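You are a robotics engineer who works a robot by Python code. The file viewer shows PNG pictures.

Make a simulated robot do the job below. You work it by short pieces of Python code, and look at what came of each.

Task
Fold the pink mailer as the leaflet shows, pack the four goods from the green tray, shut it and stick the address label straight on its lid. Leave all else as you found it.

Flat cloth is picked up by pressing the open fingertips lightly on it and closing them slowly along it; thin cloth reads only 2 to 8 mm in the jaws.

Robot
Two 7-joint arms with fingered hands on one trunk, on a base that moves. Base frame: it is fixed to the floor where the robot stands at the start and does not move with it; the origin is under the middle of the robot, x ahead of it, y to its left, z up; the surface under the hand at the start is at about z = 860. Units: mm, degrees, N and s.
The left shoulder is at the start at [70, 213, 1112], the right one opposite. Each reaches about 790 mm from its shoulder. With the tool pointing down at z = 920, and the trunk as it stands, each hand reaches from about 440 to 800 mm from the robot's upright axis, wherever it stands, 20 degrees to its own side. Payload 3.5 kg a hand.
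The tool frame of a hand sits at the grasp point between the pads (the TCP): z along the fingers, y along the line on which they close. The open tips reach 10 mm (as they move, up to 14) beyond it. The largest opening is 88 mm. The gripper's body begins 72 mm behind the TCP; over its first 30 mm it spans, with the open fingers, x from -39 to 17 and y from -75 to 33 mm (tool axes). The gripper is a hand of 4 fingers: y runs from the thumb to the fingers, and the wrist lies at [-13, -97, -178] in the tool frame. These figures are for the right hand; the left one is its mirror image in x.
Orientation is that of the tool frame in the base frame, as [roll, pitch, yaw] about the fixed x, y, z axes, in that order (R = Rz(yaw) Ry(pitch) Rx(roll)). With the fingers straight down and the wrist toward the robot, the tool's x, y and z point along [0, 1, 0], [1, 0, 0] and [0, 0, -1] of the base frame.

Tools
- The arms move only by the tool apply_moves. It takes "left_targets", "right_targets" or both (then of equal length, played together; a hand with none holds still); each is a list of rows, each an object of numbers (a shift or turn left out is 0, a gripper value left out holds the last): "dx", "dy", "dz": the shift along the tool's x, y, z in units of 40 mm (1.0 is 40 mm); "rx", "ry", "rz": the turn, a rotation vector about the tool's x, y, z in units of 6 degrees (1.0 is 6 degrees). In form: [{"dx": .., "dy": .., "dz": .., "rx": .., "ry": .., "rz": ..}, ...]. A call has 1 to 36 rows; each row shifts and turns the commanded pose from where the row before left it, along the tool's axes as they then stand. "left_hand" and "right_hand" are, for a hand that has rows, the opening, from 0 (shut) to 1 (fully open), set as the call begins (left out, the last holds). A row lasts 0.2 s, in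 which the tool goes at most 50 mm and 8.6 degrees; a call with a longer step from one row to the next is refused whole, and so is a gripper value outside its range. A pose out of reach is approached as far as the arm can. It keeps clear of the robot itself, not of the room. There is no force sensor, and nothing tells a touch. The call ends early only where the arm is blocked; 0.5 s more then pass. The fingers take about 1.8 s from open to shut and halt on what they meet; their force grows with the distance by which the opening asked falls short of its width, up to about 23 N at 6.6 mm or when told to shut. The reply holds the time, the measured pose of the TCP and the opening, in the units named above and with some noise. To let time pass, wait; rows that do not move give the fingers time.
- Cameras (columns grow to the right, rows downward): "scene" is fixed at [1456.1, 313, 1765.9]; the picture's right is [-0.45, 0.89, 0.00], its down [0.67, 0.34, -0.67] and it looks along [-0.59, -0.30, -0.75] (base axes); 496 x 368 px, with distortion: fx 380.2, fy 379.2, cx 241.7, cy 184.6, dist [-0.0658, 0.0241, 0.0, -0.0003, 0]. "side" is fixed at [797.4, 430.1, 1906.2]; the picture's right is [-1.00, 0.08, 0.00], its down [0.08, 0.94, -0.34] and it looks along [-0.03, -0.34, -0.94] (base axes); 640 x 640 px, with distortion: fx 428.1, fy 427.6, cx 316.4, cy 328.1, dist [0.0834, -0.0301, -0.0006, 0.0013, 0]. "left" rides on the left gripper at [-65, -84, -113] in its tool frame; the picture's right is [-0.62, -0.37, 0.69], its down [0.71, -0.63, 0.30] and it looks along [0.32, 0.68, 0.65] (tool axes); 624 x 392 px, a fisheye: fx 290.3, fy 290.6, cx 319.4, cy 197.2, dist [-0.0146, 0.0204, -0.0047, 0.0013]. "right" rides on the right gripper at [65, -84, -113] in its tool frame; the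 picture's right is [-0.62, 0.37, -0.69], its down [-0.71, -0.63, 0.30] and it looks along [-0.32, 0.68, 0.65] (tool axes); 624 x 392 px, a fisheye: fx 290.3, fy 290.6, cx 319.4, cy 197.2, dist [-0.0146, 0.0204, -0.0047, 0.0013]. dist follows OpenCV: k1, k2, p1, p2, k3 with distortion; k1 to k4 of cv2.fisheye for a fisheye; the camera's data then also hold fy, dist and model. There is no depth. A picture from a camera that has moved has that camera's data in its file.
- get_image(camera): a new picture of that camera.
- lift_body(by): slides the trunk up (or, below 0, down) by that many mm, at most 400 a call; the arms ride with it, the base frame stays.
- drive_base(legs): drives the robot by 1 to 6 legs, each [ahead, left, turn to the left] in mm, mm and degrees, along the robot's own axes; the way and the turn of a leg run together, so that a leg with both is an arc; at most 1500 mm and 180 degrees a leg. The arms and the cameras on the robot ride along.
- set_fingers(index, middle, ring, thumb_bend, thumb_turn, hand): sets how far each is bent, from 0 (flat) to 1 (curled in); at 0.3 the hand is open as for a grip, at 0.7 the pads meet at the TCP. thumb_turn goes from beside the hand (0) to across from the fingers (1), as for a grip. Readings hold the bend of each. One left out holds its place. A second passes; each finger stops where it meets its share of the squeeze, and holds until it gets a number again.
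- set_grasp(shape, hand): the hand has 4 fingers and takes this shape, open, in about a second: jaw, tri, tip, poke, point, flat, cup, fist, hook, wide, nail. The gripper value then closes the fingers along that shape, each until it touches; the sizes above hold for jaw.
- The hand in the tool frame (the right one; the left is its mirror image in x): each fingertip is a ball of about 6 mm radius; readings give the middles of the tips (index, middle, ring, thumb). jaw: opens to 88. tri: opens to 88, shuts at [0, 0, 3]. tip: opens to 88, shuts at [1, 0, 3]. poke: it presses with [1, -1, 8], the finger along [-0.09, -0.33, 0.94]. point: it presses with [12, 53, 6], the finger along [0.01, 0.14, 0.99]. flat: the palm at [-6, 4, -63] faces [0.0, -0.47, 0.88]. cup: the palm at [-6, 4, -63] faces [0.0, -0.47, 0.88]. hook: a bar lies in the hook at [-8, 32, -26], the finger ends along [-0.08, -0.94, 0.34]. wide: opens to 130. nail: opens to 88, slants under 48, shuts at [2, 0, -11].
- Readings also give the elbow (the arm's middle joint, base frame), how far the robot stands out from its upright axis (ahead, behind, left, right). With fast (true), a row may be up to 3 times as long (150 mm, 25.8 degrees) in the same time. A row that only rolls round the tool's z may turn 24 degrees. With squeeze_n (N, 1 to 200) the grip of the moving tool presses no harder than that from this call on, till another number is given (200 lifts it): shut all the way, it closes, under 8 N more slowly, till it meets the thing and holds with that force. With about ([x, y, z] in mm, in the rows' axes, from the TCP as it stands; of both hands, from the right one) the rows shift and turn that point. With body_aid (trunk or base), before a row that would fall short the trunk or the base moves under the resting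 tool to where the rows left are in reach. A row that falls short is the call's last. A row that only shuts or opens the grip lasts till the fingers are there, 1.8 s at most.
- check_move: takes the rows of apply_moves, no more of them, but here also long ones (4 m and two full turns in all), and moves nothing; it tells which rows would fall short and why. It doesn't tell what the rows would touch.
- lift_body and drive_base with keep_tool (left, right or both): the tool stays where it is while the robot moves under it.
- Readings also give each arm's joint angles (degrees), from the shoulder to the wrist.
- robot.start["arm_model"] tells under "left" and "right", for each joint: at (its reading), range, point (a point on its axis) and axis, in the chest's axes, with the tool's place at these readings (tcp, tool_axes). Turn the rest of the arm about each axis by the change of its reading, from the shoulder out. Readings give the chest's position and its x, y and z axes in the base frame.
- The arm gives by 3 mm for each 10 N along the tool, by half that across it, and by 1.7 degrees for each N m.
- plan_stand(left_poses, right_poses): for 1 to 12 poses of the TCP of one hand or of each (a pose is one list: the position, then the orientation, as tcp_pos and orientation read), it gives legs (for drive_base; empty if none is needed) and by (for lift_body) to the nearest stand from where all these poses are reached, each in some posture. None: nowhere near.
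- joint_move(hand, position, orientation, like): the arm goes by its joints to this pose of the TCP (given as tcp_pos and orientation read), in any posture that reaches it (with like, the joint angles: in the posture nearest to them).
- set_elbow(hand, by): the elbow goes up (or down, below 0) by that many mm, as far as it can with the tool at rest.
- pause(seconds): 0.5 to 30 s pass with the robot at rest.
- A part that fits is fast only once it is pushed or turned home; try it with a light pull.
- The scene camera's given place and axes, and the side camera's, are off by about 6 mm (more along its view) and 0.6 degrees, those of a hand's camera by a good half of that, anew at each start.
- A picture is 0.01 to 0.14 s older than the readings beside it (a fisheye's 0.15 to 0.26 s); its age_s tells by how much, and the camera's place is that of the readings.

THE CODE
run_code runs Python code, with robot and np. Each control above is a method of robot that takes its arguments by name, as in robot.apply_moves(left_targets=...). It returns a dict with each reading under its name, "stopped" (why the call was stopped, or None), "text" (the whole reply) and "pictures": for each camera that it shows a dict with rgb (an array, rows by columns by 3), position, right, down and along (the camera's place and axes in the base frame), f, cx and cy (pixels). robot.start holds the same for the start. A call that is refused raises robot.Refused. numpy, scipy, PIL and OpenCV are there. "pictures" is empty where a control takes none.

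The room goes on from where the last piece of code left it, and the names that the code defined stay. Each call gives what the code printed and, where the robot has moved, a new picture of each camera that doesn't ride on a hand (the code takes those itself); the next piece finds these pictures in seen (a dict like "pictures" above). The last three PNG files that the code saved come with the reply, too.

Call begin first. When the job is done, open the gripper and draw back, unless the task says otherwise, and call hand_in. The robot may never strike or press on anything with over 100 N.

Request:
begin()

```text
The code runs in /workdir/runs/start0.
time: 0.0
left_tcp_pos: [479.2, 217.7, 1145.2]
left_orientation: [179.9, -0.1, 90.0]
left_finger_gap: 87.6
left_shape: jaw
left_bend: [0.3, 0.3, 0.3, 0.3, 0.97]
left_fingertips: [[-4.9, 49.2, 1.8], [8.7, 49.8, 3.1], [22.9, 49.6, -0.4], [0.0, -49.4, 0.6]]
left_joint angles: [165.5, 35.4, 43.8, 108.6, 60.1, -22.2, -23.5]
left_elbow: [155.1, 366.6, 1353.0]
right_tcp_pos: [548.5, -199.4, 1158.5]
right_orientation: [-179.8, 0.0, 90.0]
right_finger_gap: 87.7
right_shape: jaw
right_bend: [0.3, 0.3, 0.3, 0.3, 0.97]
right_fingertips: [[4.6, 48.5, 2.4], [-8.9, 50.0, 3.8], [-23.1, 49.5, -0.4], [0.1, -50.3, 1.4]]
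right_joint angles: [150.3, 28.8, 54.1, 87.1, 66.7, -21.3, -33.7]
right_elbow: [218.5, -334.4, 1337.5]
trunk travel left (down, up): [-675.0, 165.0]
robot x, y, heading: [-3.0, -1.2, -0.2]
stands out: [613.0, 265.0, 444.0, 412.0]
chest position: [3.4, 0.7, 1112.1]
chest axes: [[1.0, 0.0, -0.0027], [0.0, 1.0, -0.0001], [0.0027, 0.0001, 1.0]]
at 0 s; pictures: scene, side
```

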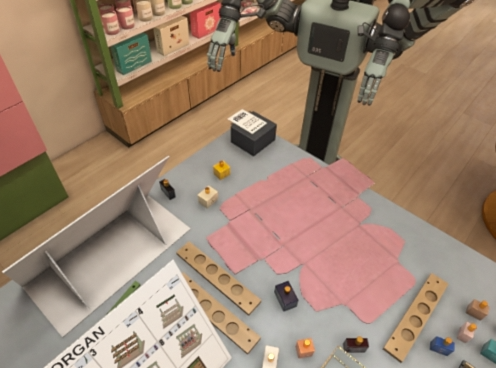

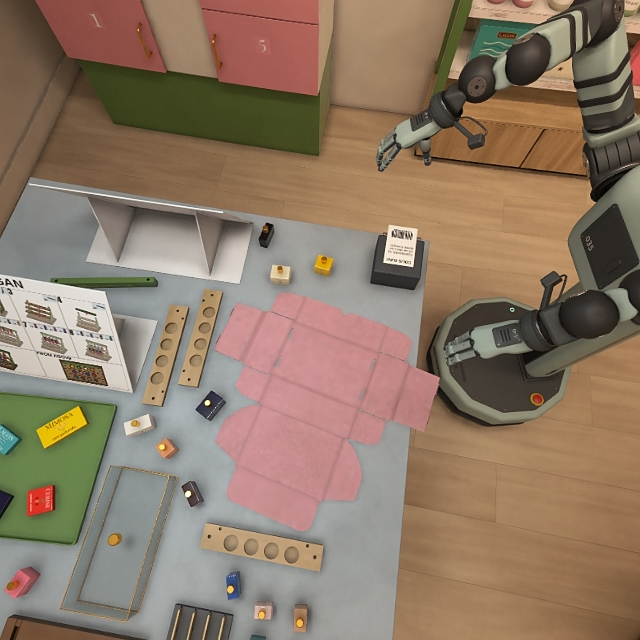

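```python
import cv2, json
from PIL import Image
print(robot.start.keys())
print({k:v for k,v in robot.start.items() if k not in('pictures','text')})
def save(p,name,s=1,crop=None):
    a=p['rgb'] if isinstance(p,dict) else p
    if crop: a=a[crop[1]:crop[3],crop[0]:crop[2]]
    a=cv2.resize(a,None,fx=s,fy=s,interpolation=cv2.INTER_CUBIC)
    Image.fromarray(a).save(name)
r=robot.get_image(camera='left'); print(r.keys()); print({k:v for k,v in r['pictures']['left'].items() if k!='rgb'})
save(r['pictures']['left'],'l.png',2)
r=robot.get_image(camera='right')
save(r['pictures']['right'],'r.png',2)
r=robot.get_image(camera='side')
save(r['pictures']['side'],'s.png',2)
```

```text
dict_keys(['stopped', 'text', 'time', 'left_tcp_pos', 'left_orientation', 'left_finger_gap', 'left_shape', 'left_bend', 'left_fingertips', 'left_joint angles', 'left_elbow', 'right_tcp_pos', 'right_orientation', 'right_finger_gap', 'right_shape', 'right_bend', 'right_fingertips', 'right_joint angles', 'right_elbow', 'trunk travel left (down, up)', 'robot x, y, heading', 'stands out', 'chest position', 'chest axes', 'pictures', 'arm_model'])
{'stopped': None, 'time': 0.0, 'left_tcp_pos': [479.2, 217.7, 1145.2], 'left_orientation': [179.9, -0.1, 90.0], 'left_finger_gap': 87.6, 'left_shape': 'jaw', 'left_bend': [0.3, 0.3, 0.3, 0.3, 0.97], 'left_fingertips': [[-4.9, 49.2, 1.8], [8.7, 49.8, 3.1], [22.9, 49.6, -0.4], [0.0, -49.4, 0.6]], 'left_joint angles': [165.5, 35.4, 43.8, 108.6, 60.1, -22.2, -23.5], 'left_elbow': [155.1, 366.6, 1353.0], 'right_tcp_pos': [548.5, -199.4, 1158.5], 'right_orientation': [-179.8, 0.0, 90.0], 'right_finger_gap': 87.7, 'right_shape': 'jaw', 'right_bend': [0.3, 0.3, 0.3, 0.3, 0.97], 'right_fingertips': [[4.6, 48.5, 2.4], [-8.9, 50.0, 3.8], [-23.1, 49.5, -0.4], [0.1, -50.3,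 1.4]], 'right_joint angles': [150.3, 28.8, 54.1, 87.1, 66.7, -21.3, -33.7], 'right_elbow': [218.5, -334.4, 1337.5], 'trunk travel left (down, up)': [-675.0, 165.0], 'robot x, y, heading': [-3.0, -1.2, -0.2], 'stands out': [613.0, 265.0, 444.0, 412.0], 'chest position': [3.4, 0.7, 1112.1], 'chest axes': [[1.0, 0.0, -0.0027], [0.0, 1.0, -0.0001], [0.0027, 0.0001, 1.0]], 'arm_model': {'left': {'at': [165.51, 35.41, 43.81, 108.64, 60.09, -22.25, -23.47], 'range': [[-66.0, 170.0], [-23.0, 147.0], [-147.0, 147.0], [2.0, 144.0], [-84.0, 84.0], [-115.0, 115.0], [-172.0, 172.0]], 'point': [[67.0, 145.2, 0.4], [67.0, 212.7, 0.4], [84.9, 264.0, 70.3], [149.6, 367.4, 239.5], [315.9, 218.5, 251.2], [376.4, 229.4, 213.1], [409.7, 229.5, 169.4]], 'axis': [[0.0, -1.0, -0.0001], [-0.9689, 0.0, 0.2476], [-0.2018, -0.5793, -0.7898], [0.5671, 0.5883, -0.5764], [0.4464, 0.3686, 0.8154], [0.3172, -0.9172, 0.2409], [-0.6054, -0.0003, 0.7959]], 'slides': [False, False, False, False, False, False, False], 'tcp': [474.1, 216.9, 35.8], 'tool_axes': [[-0.0003, 1.0, 0.0002], [1.0, 0.0003, 0.0045], [0.0045, 0.0002, -1.0]]}, 'right': {'at': [150.25, 28.78, 54.1, 87.12, 66.73, -21.33, -33.66], 'range': [[-66.0, 170.0], [-23.0, 147.0], [-147.0, 147.0], [2.0, 144.0], [-84.0, 84.0], [-115.0, 115.0], [-172.0, 172.0]], 'point': [[67.0, -145.6, 0.3], [67.0, -213.0, 0.3], [105.3, -255.7, 67.8], [215.0, -334.6, 226.6], [386.8, -197.8, 268.0], [445.0, -212.3, 227.7], [478.3, -212.3, 183.9]], 'axis': [[0.0, -1.0, -0.0001], [0.8696, 0.0001, -0.4938], [0.4328, -0.4815, 0.7621], [-0.565, 0.5138, 0.6456], [-0.3971, 0.5165, -0.7586], [-0.4412, -0.8322, -0.3357], [0.6052, 0.0003, -0.7961]], 'slides': [False, False, False, False, False, False, False], 'tcp': [542.6, -199.7, 50.3], 'tool_axes': [[0.0, 1.0, 0.0003], [1.0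, 0.0, 0.0042], [0.0042, 0.0003, -1.0]]}}}
dict_keys(['stopped', 'text', 'taken', 'pictures'])
{'position': array([ 395.7,  151.8, 1258.7]), 'right': array([-0.3684, -0.621 , -0.6918]), 'down': array([-0.6308,  0.7136, -0.3048]), 'along': array([ 0.683 ,  0.3241, -0.6546]), 'f': 290.3, 'cx': 319.4, 'cy': 197.2, 'fy': 290.6, 'dist': array([-0.0146,  0.0204, -0.0047,  0.0013]), 'model': 'fisheye', 'age_s': 0.247}
at 0 s; pictures: l.png, r.png, s.png
```

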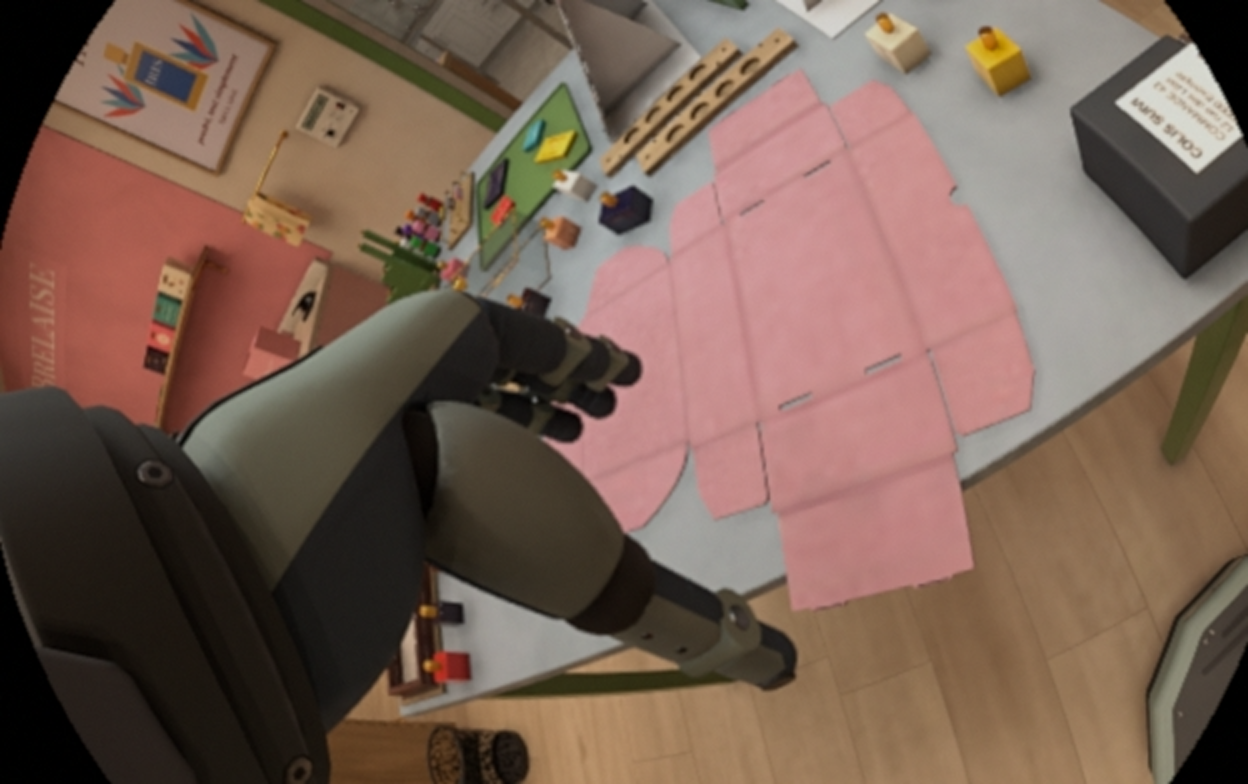

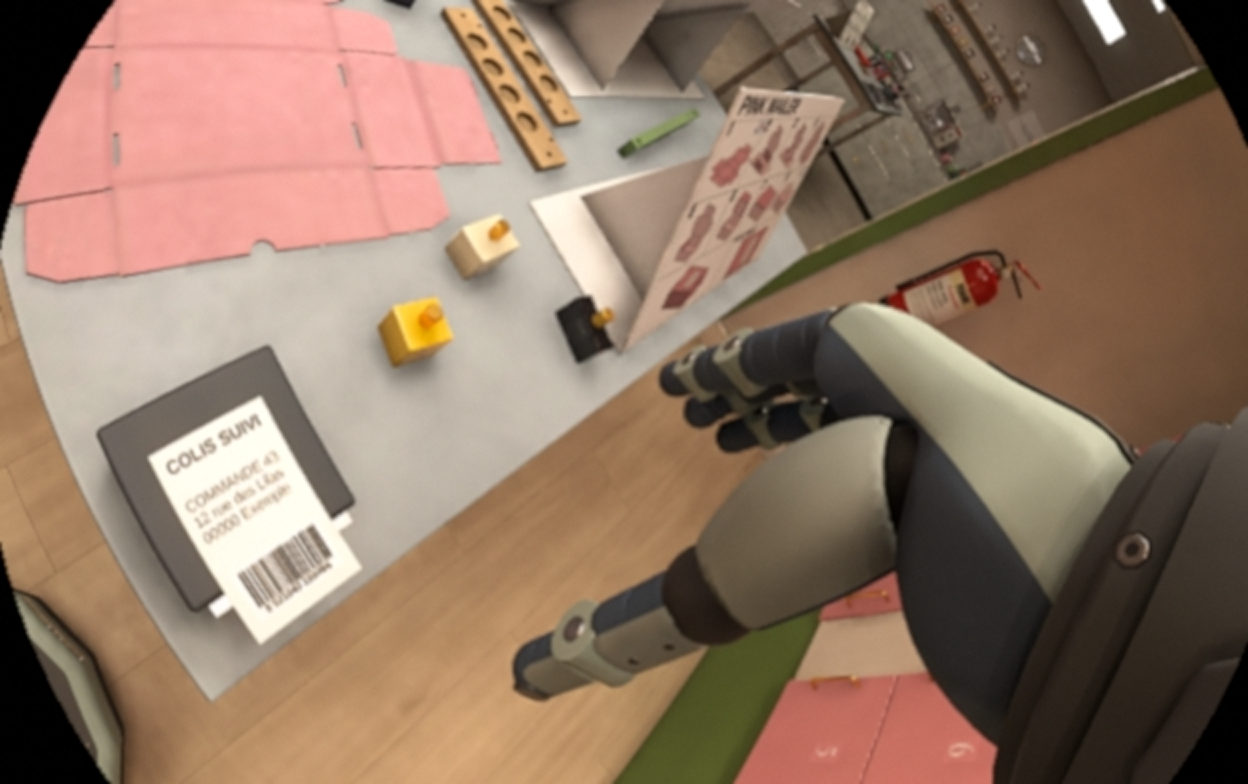

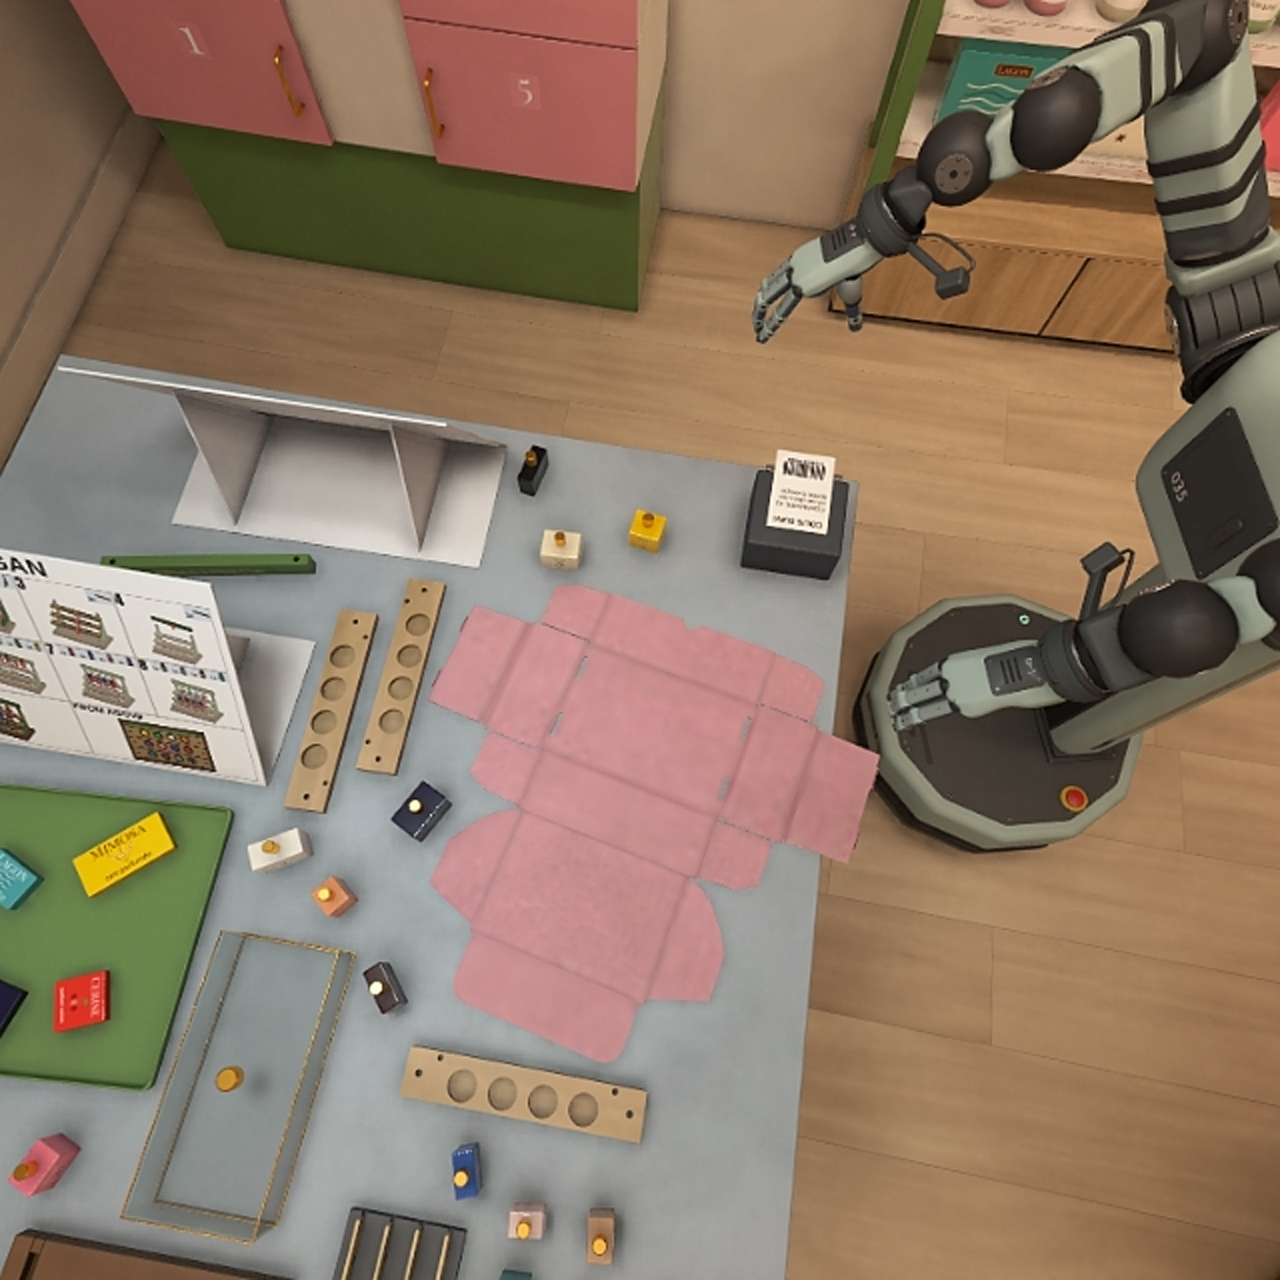

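```python
lib = r'''
import numpy as np, cv2
from PIL import Image
from scipy.spatial.transform import Rotation as Rot
def save(p,name,s=1,crop=None):
    a=p['rgb'] if isinstance(p,dict) else p
    if crop: a=a[crop[1]:crop[3],crop[0]:crop[2]]
    if s!=1: a=cv2.resize(a,None,fx=s,fy=s,interpolation=cv2.INTER_CUBIC)
    Image.fromarray(np.ascontiguousarray(a)).save(name)
def camR(p):
    R=np.array([p['right'],p['down'],p['along']],float)
    u,s,vt=np.linalg.svd(R); return u@vt
def proj(p,P):
    P=np.asarray(P,float); sh=P.shape[:-1]; P=P.reshape(-1,3)
    c=(P-np.array(p['position']))@camR(p).T
    d=p.get('dist'); fx=p['f']; fy=p.get('fy',fx)
    if p.get('model')=='fisheye':
        r=np.hypot(c[:,0],c[:,1])+1e-9; th=np.arctan2(r,c[:,2])
        td=th*(1+d[0]*th**2+d[1]*th**4+d[2]*th**6+d[3]*th**8)
        x=c[:,0]/r*td; y=c[:,1]/r*td
        bad=th>1.5
    else:
        x=c[:,0]/c[:,2]; y=c[:,1]/c[:,2]; r2=x*x+y*y
        k=1+d[0]*r2+d[1]*r2**2+d[4]*r2**3
        x,y=x*k+2*d[2]*x*y+d[3]*(r2+2*x*x), y*k+d[2]*(r2+2*y*y)+2*d[3]*x*y
        bad=(c[:,2]<=0)|(r2>2)
    uv=np.stack([x*fx+p['cx'],y*fy+p['cy']],1); uv[bad]=-1e4
    return uv.reshape(sh+(2,))
def ray(p,uv):
    d=np.array(p.get('dist'),float); fx=p['f']; fy=p.get('fy',fx)
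    K=np.array([[fx,0,p['cx']],[0,fy,p['cy']],[0,0,1.]])
    if p.get('model')=='fisheye':
        x=(uv[0]-p['cx'])/fx; y=(uv[1]-p['cy'])/fy; td=np.hypot(x,y)+1e-12; th=td
        for i in range(20): th=td/(1+d[0]*th**2+d[1]*th**4+d[2]*th**6+d[3]*th**8)
        c=np.array([x/td*np.sin(th),y/td*np.sin(th),np.cos(th)])
    else:
        n=cv2.undistortPoints(np.array([[uv]],float),K,d)[0,0]; c=np.array([n[0],n[1],1.])
    v=camR(p).T@c; return v/np.linalg.norm(v)
def unp(p,uv,z):
    v=ray(p,uv); o=np.array(p['position'],float); return o+v*(z-o[2])/v[2]
def tri(obs):
    A=np.zeros((3,3)); b=np.zeros(3)
    for p,uv in obs:
        v=ray(p,uv); M=np.eye(3)-np.outer(v,v); A+=M; b+=M@np.array(p['position'],float)
    X=np.linalg.solve(A,b)
    return X,[float(np.linalg.norm((np.eye(3)-np.outer(ray(p,uv),ray(p,uv)))@(X-p['position']))) for p,uv in obs]
def warp(p,P):
    uv=proj(p,P).astype(np.float32)
    return cv2.remap(p['rgb'],uv[...,0],uv[...,1],cv2.INTER_CUBIC)
def ortho(p,z,x0,x1,y0,y1,s=2,grid=50):
    # picture: up = +x, left = +y
    xs=x1-np.arange(int((x1-x0)*s))/s; ys=y1-np.arange(int((y1-y0)*s))/s
    X,Y=np.meshgrid(xs,ys,indexing='ij')
    a=warp(p,np.stack([X,Y,np.full_like(X,z)],-1)).copy()
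    if grid:
        for x in np.arange(np.ceil(x0/grid)*grid,x1,grid):
            r=int((x1-x)*s); cv2.putText(a,str(int(x)),(2,r),0,0.45,(0,0,255),1)
            for y in np.arange(np.ceil(y0/grid)*grid,y1,grid):
                c=int((y1-y)*s); cv2.drawMarker(a,(c,r),(0,0,255),cv2.MARKER_CROSS,7,1)
        for y in np.arange(np.ceil(y0/grid)*grid,y1,grid):
            c=int((y1-y)*s); cv2.putText(a,str(int(y)),(c,12),0,0.45,(0,0,255),1)
    return a
def view(p,target,fov=60,W=900,H=700,up=(0,0,1)):
    o=np.array(p['position'],float); a=np.array(target,float)-o; a/=np.linalg.norm(a)
    r=np.cross(a,up); r/=np.linalg.norm(r); d=np.cross(a,r); f=W/2/np.tan(np.radians(fov/2))
    U,V=np.meshgrid((np.arange(W)-W/2)/f,(np.arange(H)-H/2)/f)
    P=o+300*(a+U[...,None]*r+V[...,None]*d)
    return dict(rgb=warp(p,P),position=o,right=r,down=d,along=a,f=f,fy=f,cx=W/2,cy=H/2,dist=np.zeros(5),model='pin')
def Rm(o): return Rot.from_euler('xyz',o,degrees=True).as_matrix()
def rpy(R): return Rot.from_matrix(R).as_euler('xyz',degrees=True)
def rv(axis,deg):
    a=np.array(axis,float); return Rot.from_rotvec(a/np.linalg.norm(a)*np.radians(deg)).as_matrix()
'''
open('lib.py','w').write(lib); exec(lib)
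def img(c): return robot.get_image(camera=c)['pictures'][c]
S0=img('side'); C0=img('scene'); L0=img('left'); R0=img('right')
for p in (S0,C0): print({k:v for k,v in p.items() if k!='rgb'})
save(ortho(S0,860,350,1600,-400,950,1,100),'a.png')
save(ortho(L0,860,350,1050,-350,550,1.4,50),'b.png')
save(ortho(R0,860,350,1050,-350,550,1.4,50),'c.png')
```

```text
{'position': array([ 797.4,  430.1, 1906.2]), 'right': array([-0.9964,  0.0844,  0.    ]), 'down': array([ 0.0793,  0.9357, -0.3438]), 'along': array([-0.029 , -0.3426, -0.939 ]), 'f': 428.1, 'cx': 316.4, 'cy': 328.1, 'fy': 427.6, 'dist': array([ 0.0834, -0.0301, -0.0006,  0.0013,  0.    ]), 'model': 'radial', 'age_s': 0.068}
{'position': array([1456.1,  313. , 1765.9]), 'right': array([-0.4548,  0.8906,  0.    ]), 'down': array([ 0.6651,  0.3396, -0.6651]), 'along': array([-0.5923, -0.3025, -0.7468]), 'f': 380.2, 'cx': 241.7, 'cy': 184.6, 'fy': 379.2, 'dist': array([-0.0658,  0.0241,  0.    , -0.0003,  0.    ]), 'model': 'radial', 'age_s': 0.078}
at 0 s; pictures: a.png, b.png, c.png
```

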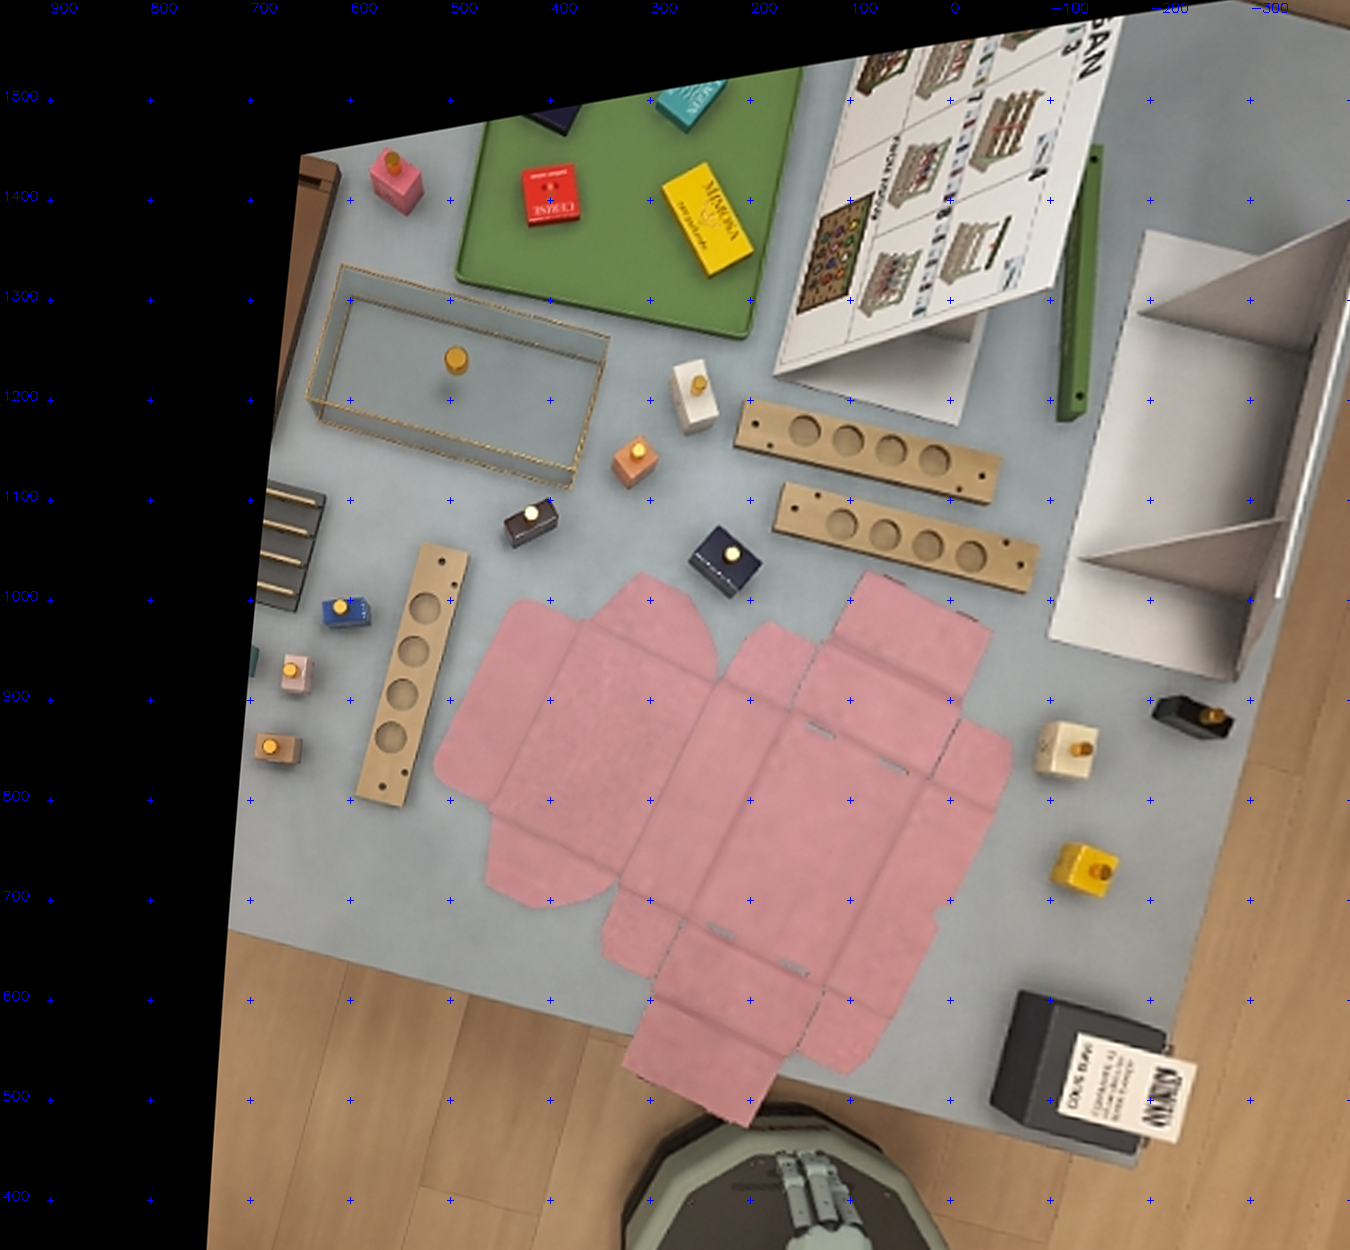

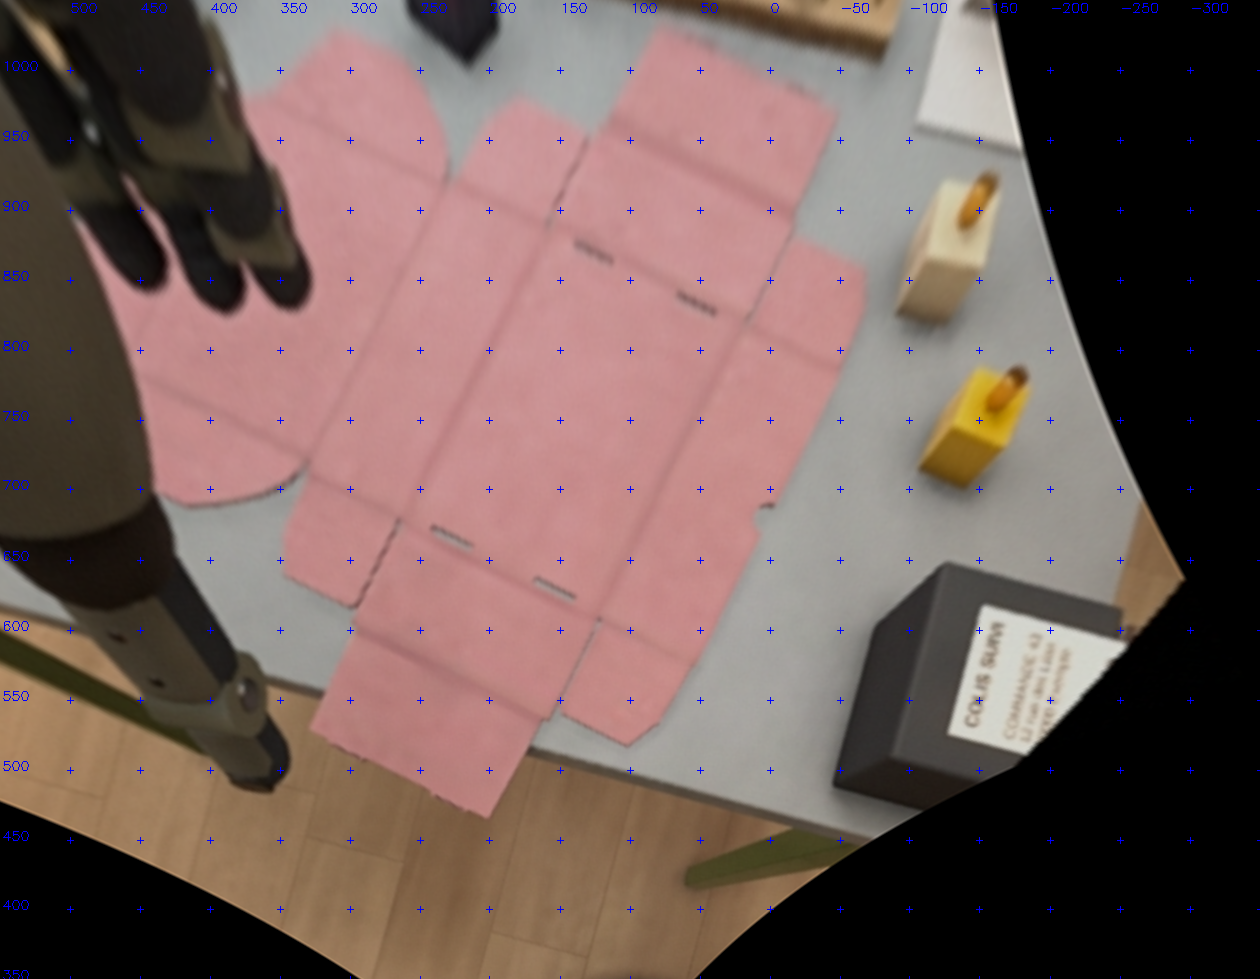

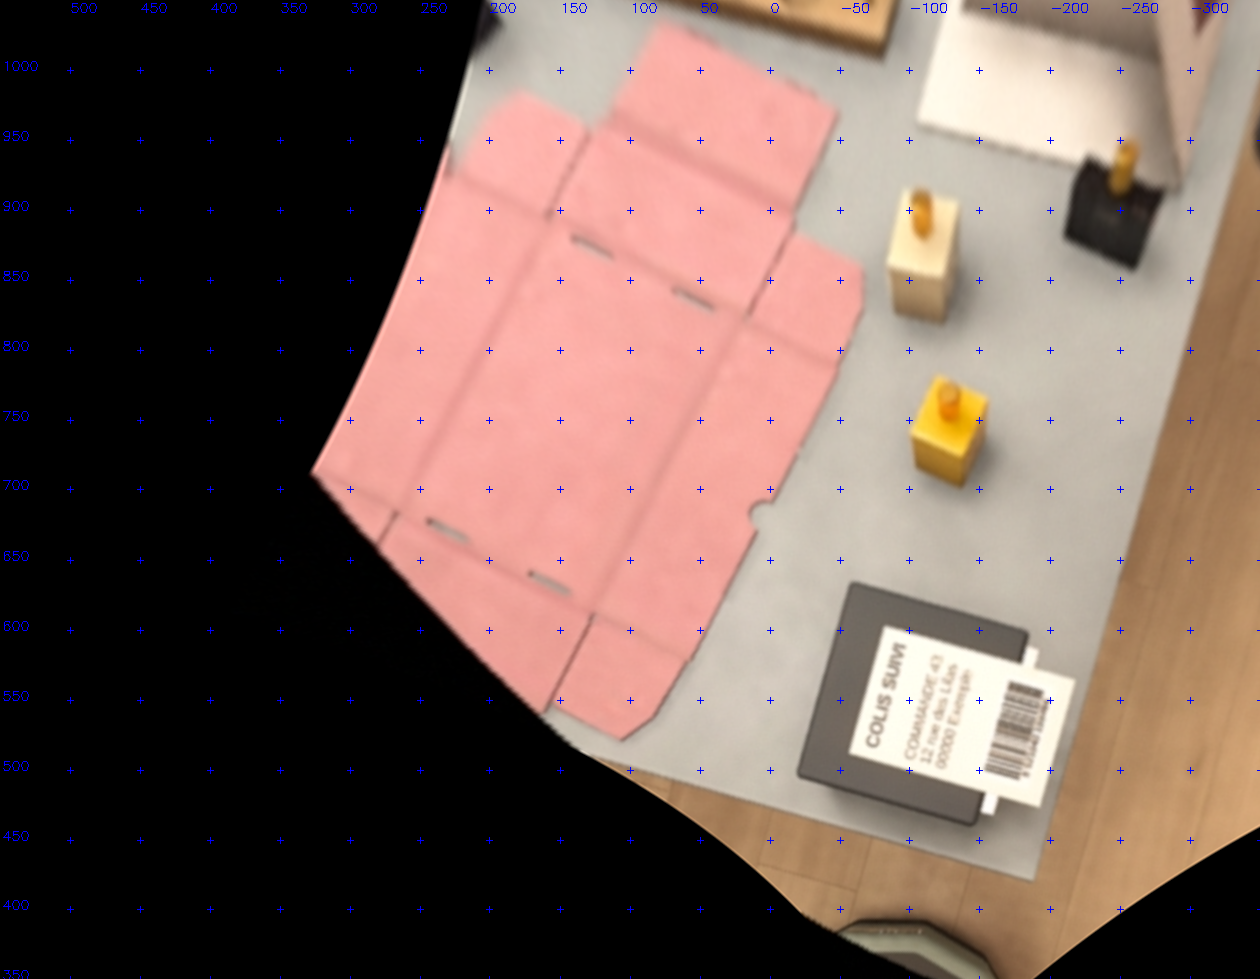

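```python
save(ortho(S0,0,-1000,2800,-2400,1100,0.3,200),'a.png')
save(ortho(C0,0,-2000,1800,-2400,1600,0.3,200),'b.png')
save(view(R0,unp(R0,(372,105),1000),45),'c.png')
```

```text
at 0 s; pictures: a.png, b.png, c.png
```

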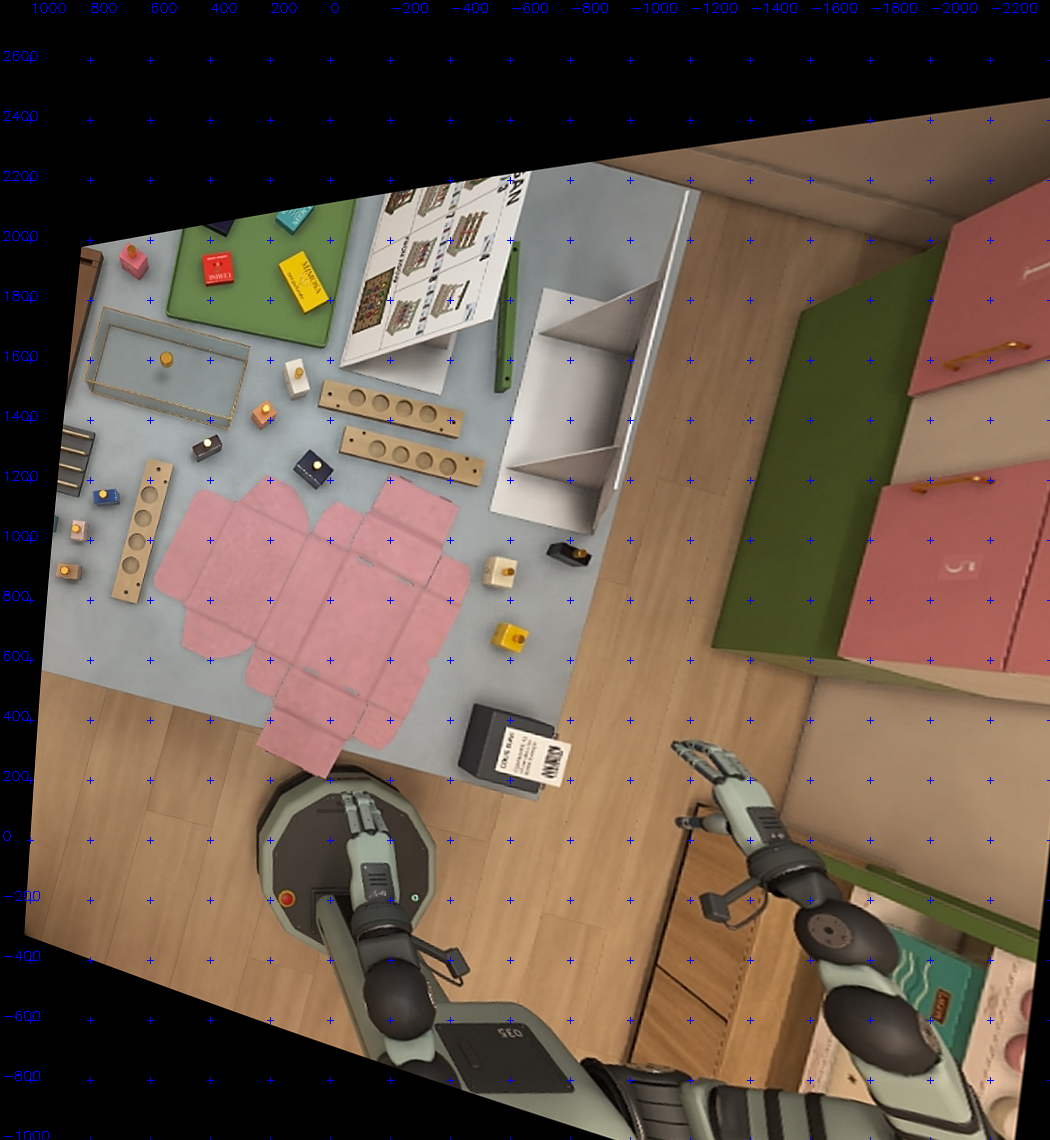

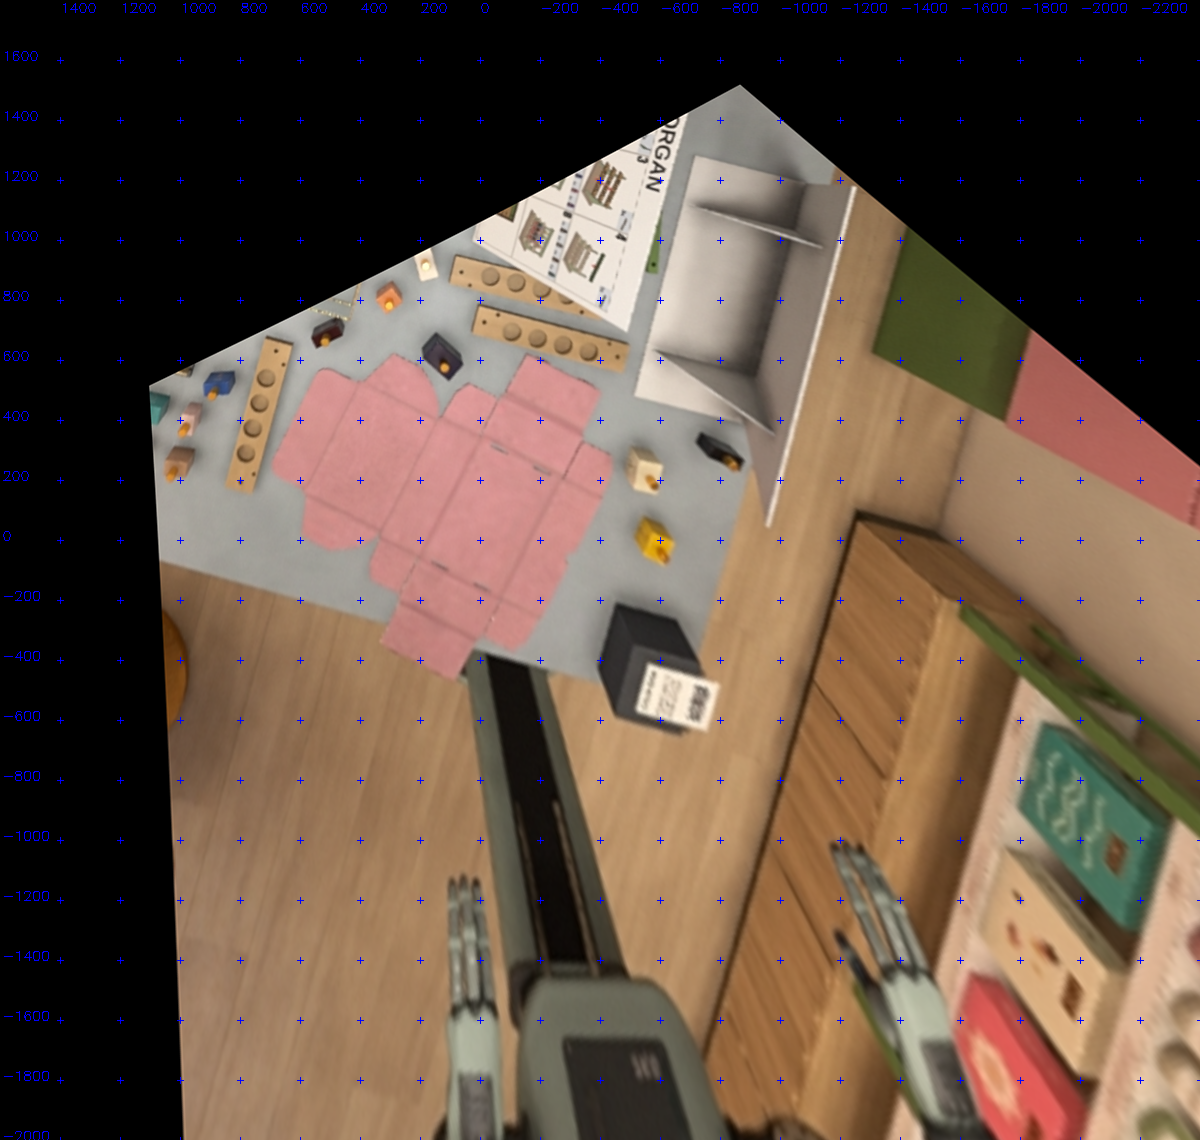

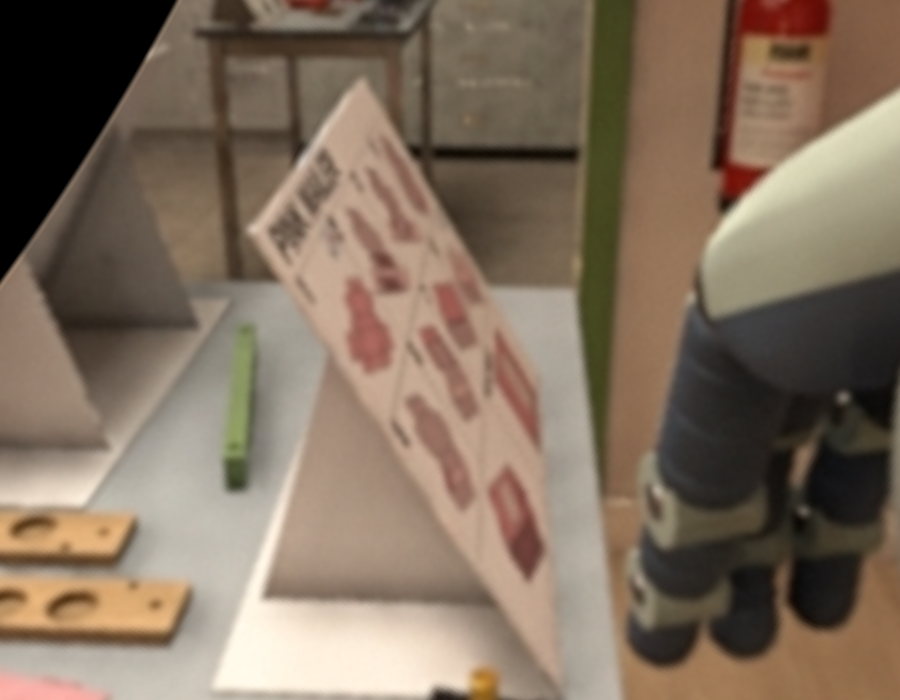

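```python
lib2 = r'''
np.set_printoptions(precision=1,suppress=True,linewidth=160)
ST=dict(robot.start)
CMD={}
def meas(h): return np.array(ST[h+'_tcp_pos'],float),Rm(ST[h+'_orientation'])
def sync(*hs):
    for h in (hs or ('left','right')): CMD[h]=meas(h)
def upd(r,quiet=False):
    ST.update({k:v for k,v in r.items()})
    if r.get('stopped'): print('STOPPED:',r['stopped'])
    return r
def status():
    for h in('left','right'):
        print(h,np.array(ST[h+'_tcp_pos']),np.array(ST[h+'_orientation']),'gap',ST[h+'_finger_gap'],'err',meas(h)[0]-CMD[h][0],'j',np.round(ST[h+'_joint angles']).astype(int),'elb',np.round(ST[h+'_elbow']).astype(int))
    print('base',ST['robot x, y, heading'],'chest',ST['chest position'],'t',ST['time'])
def interp(p0,R0,p1,R1,n):
    w=Rot.from_matrix(R0.T@R1).as_rotvec()
    return [(p0+(p1-p0)*k/n, R0@Rot.from_rotvec(w*k/n).as_matrix()) for k in range(1,n+1)]
def nsteps(p0,R0,p1,R1,step,astep):
    a=np.degrees(np.linalg.norm(Rot.from_matrix(R0.T@R1).as_rotvec()))
    return max(1,int(np.ceil(np.linalg.norm(p1-p0)/step-1e-6)),int(np.ceil(a/astep-1e-6)))
def torows(c,poses):
    rows=[]; p,R=c
    for q,Q in poses:
        d=R.T@(np.array(q,float)-p)/40; w=np.degrees(Rot.from_matrix(R.T@Q).as_rotvec())/6
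        rows.append(dict(dx=float(d[0]),dy=float(d[1]),dz=float(d[2]),rx=float(w[0]),ry=float(w[1]),rz=float(w[2]))); p,R=np.array(q,float),Q
    return rows
def dense(L=None,R=None,step=30,astep=6):
    W={h:w for h,w in(('left',L),('right',R)) if w is not None}
    W={h:([w] if isinstance(w,tuple) else list(w)) for h,w in W.items()}
    m=max(len(w) for w in W.values()); cur={h:CMD[h] for h in W}; out={h:[] for h in W}
    for i in range(m):
        tg={}
        for h,w in W.items():
            q,Q=w[min(i,len(w)-1)]
            tg[h]=(cur[h][0] if q is None else np.array(q,float), cur[h][1] if Q is None else Q)
        n=max(nsteps(*cur[h],*tg[h],step,astep) for h in W)
        for h in W: out[h]+=interp(*cur[h],*tg[h],n); cur[h]=tg[h]
    return out
def go(L=None,R=None,step=30,astep=6,lh=None,rh=None,**kw):
    out=dense(L,R,step,astep); n=len(next(iter(out.values())))
    for i in range(0,n,36):
        a={h+'_targets':torows(CMD[h],out[h][i:i+36]) for h in out}
        if lh is not None: a['left_hand']=lh
        if rh is not None: a['right_hand']=rh
        r=upd(robot.apply_moves(**a,**kw))
        if r['stopped']:
            print(r['text'][:300]); sync(*out.keys()); return False
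        for h in out: CMD[h]=out[h][i:i+36][-1]
    return True
def chk(L=None,R=None,step=60,astep=15):
    out=dense(L,R,step,astep)
    r=robot.check_move(**{h+'_targets':torows(CMD[h],out[h]) for h in out}); print(r['text']); return r
def jm(h,p,Rr,like=None):
    a=dict(hand=h,position=[float(x) for x in p],orientation=[float(x) for x in rpy(Rr)])
    if like is not None: a['like']=[float(x) for x in like]
    r=upd(robot.joint_move(**a)); CMD[h]=(np.array(p,float),Rr)
    if r['stopped']: sync(h)
def drive(legs,**kw):
    upd(robot.drive_base(legs=[[float(x) for x in l] for l in legs],**kw)); sync(); print('base',ST['robot x, y, heading'])
def drive_to(x,y,hd=None,**kw):
    bx,by,bh=ST['robot x, y, heading']; c,s=np.cos(np.radians(bh)),np.sin(np.radians(bh))
    dx,dy=x-bx,y-by; a,l=c*dx+s*dy,-s*dx+c*dy
    t=0 if hd is None else (hd-bh+180)%360-180
    legs=[]
    if np.hypot(a,l)>1: legs.append([a,l,0])
    if abs(t)>0.3: legs.append([0,0,t])
    if legs: drive(legs,**kw)
def lift(by,**kw):
    upd(robot.lift_body(by=float(by),**kw)); sync()
def wait(s=0.5): upd(robot.pause(seconds=s))
def img(c): return robot.get_image(camera=c)['pictures'][c]
CAMP={'left':np.array([-65,-84,-113.]),'right':np.array([65,-84,-113.])}
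CAMA={'left':np.array([0.3241,0.683,0.6546]),'right':np.array([-0.3241,0.683,0.6546])}
def tool(z,y):
    z=np.array(z,float); z/=np.linalg.norm(z); y=np.array(y,float); y=y-z*(y@z); y/=np.linalg.norm(y)
    return np.stack([np.cross(y,z),y,z],1)
def down(yaw,tilt=0):
    # y axis (thumb to fingers) along heading yaw; tilt>0 leans the fingers forward (towards y)
    f=np.array([np.cos(np.radians(yaw)),np.sin(np.radians(yaw)),0]); t=np.radians(tilt)
    return tool(f*np.sin(t)+np.array([0,0,-np.cos(t)]), f*np.cos(t)+np.array([0,0,np.sin(t)]))
sync()
'''
open('lib2.py','w').write(lib2); exec(lib2)
drive([[120,-480,0]])
status()
Rr=down(15,15)
chk(R=((840,-720,1130),Rr))
```

```text
base [119.5, -485.5, -0.3]
left [ 599.6 -273.7 1145.7] [-179.9   -0.2   89.7] gap 87.6 err [0. 0. 0.] j [166  36  44 109  60 -22 -24] elb [ 274 -117 1349]
right [ 665.5 -689.4 1158.5] [-179.9   -0.2   89.7] gap 87.7 err [0. 0. 0.] j [150  29  54  87  67 -21 -34] elb [ 337 -820 1335]
base [119.5, -485.5, -0.3] chest [122.8, -488.6, 1111.9] t 2.8
every row is in reach
right fingertips at the last pose, as now bent (base frame): [[884.0, -701.0, 1142.0], [889.0, -714.0, 1141.0], [892.0, -728.0, 1144.0], [793.0, -731.0, 1117.0]]
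at 3 s; pictures: scene, side
```

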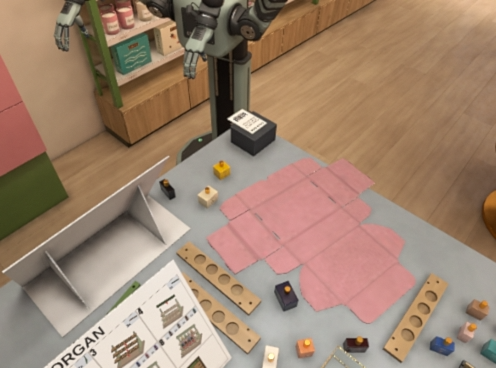

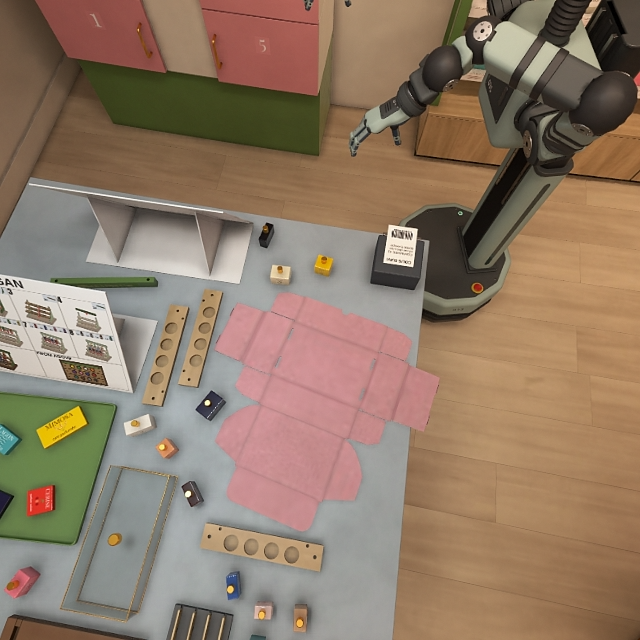

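```python
Rr=down(45,20)
chk(R=((900,-620,1080),Rr))
go(R=((900,-620,1080),Rr),step=40,astep=7); wait(); status()
P=img('right'); save(P,'a.png',2)
```

```text
right hand would fall short: row 5 (row 5: the arm is stretched; short by 33.0 mm and 6.0 degrees; no clear posture reaches the last pose from here; it does with the base 100.0 mm ahead and 0.0 to the left; it does with the tool turned by [1.0, -29.0, -7.0] degrees about the base axes; with body_aid the robot looks for a place from which the rows are in reach)
right fingertips at the last pose, as now bent (base frame): [[929.0, -582.0, 1096.0], [940.0, -591.0, 1095.0], [949.0, -602.0, 1098.0], [866.0, -652.0, 1063.0]]
left [ 600.  -268.9 1145.3] [180.   -0.1  89.7] gap 87.6 err [ 0.4  4.8 -0.4] j [166  35  44 108  60 -23 -24] elb [ 271 -116 1350]
right [ 873.4 -625.2 1090.2] [162.2  -0.9 129.5] gap 87.9 err [-26.6  -5.2  10.2] j [107   6  40  12   3 -56 -52] elb [ 476 -712 1175]
base [118.5, -485.6, -0.3] chest [121.5, -484.3, 1108.8] t 5.8
at 6 s; pictures: scene, side, a.png
```

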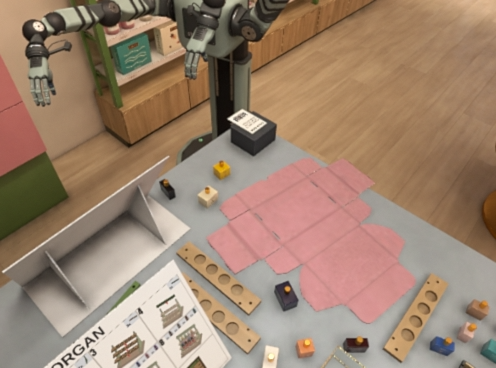

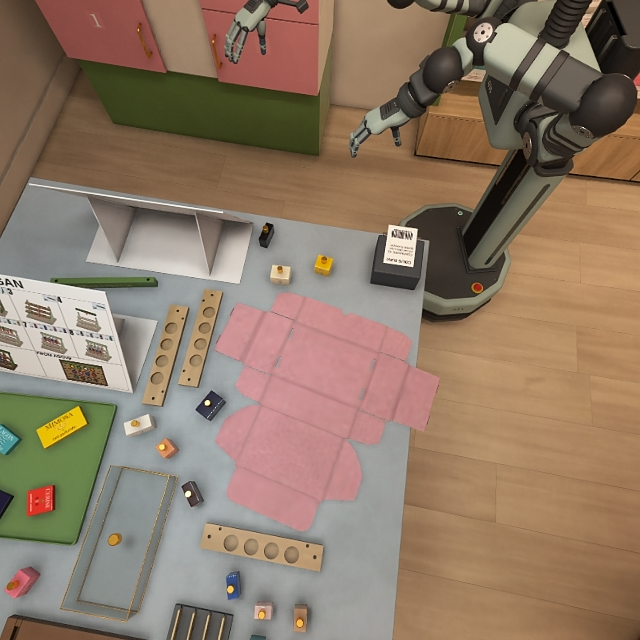

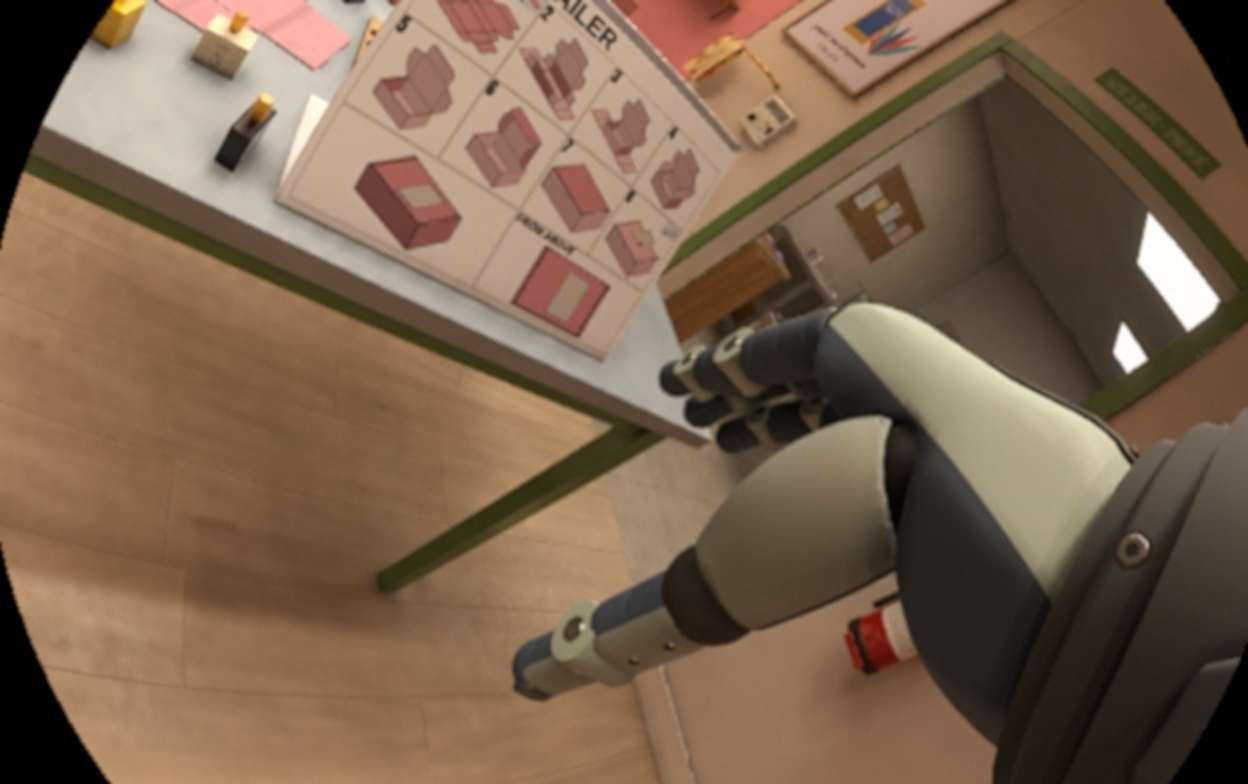

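```python
sync()
Pfar=P
go(R=((780,-680,1120),down(45,35)),L=((520,-330,1200),None),step=40,astep=7)
drive_to(400,-700)
status()
Rr=down(55,35)
chk(R=((1020,-520,1080),Rr))
```

```text
base [391.9, -700.9, -0.5]
left [ 794.3 -548.8 1201.2] [-179.8   -0.1   89.5] gap 87.6 err [0. 0. 0.] j [170  33  64 113  76 -32 -14] elb [ 526 -347 1368]
right [1051.8 -898.3 1121.6] [145.3  -0.1 134.6] gap 87.9 err [0. 0. 0.] j [138  36  21  78 -24 -24 -50] elb [  644 -1082  1275]
base [391.9, -700.9, -0.5] chest [399.4, -699.9, 1111.5] t 10.9
every row is in reach
right fingertips at the last pose, as now bent (base frame): [[1040.0, -480.0, 1106.0], [1052.0, -487.0, 1105.0], [1062.0, -497.0, 1108.0], [997.0, -550.0, 1050.0]]
at 11 s; pictures: scene, side
```

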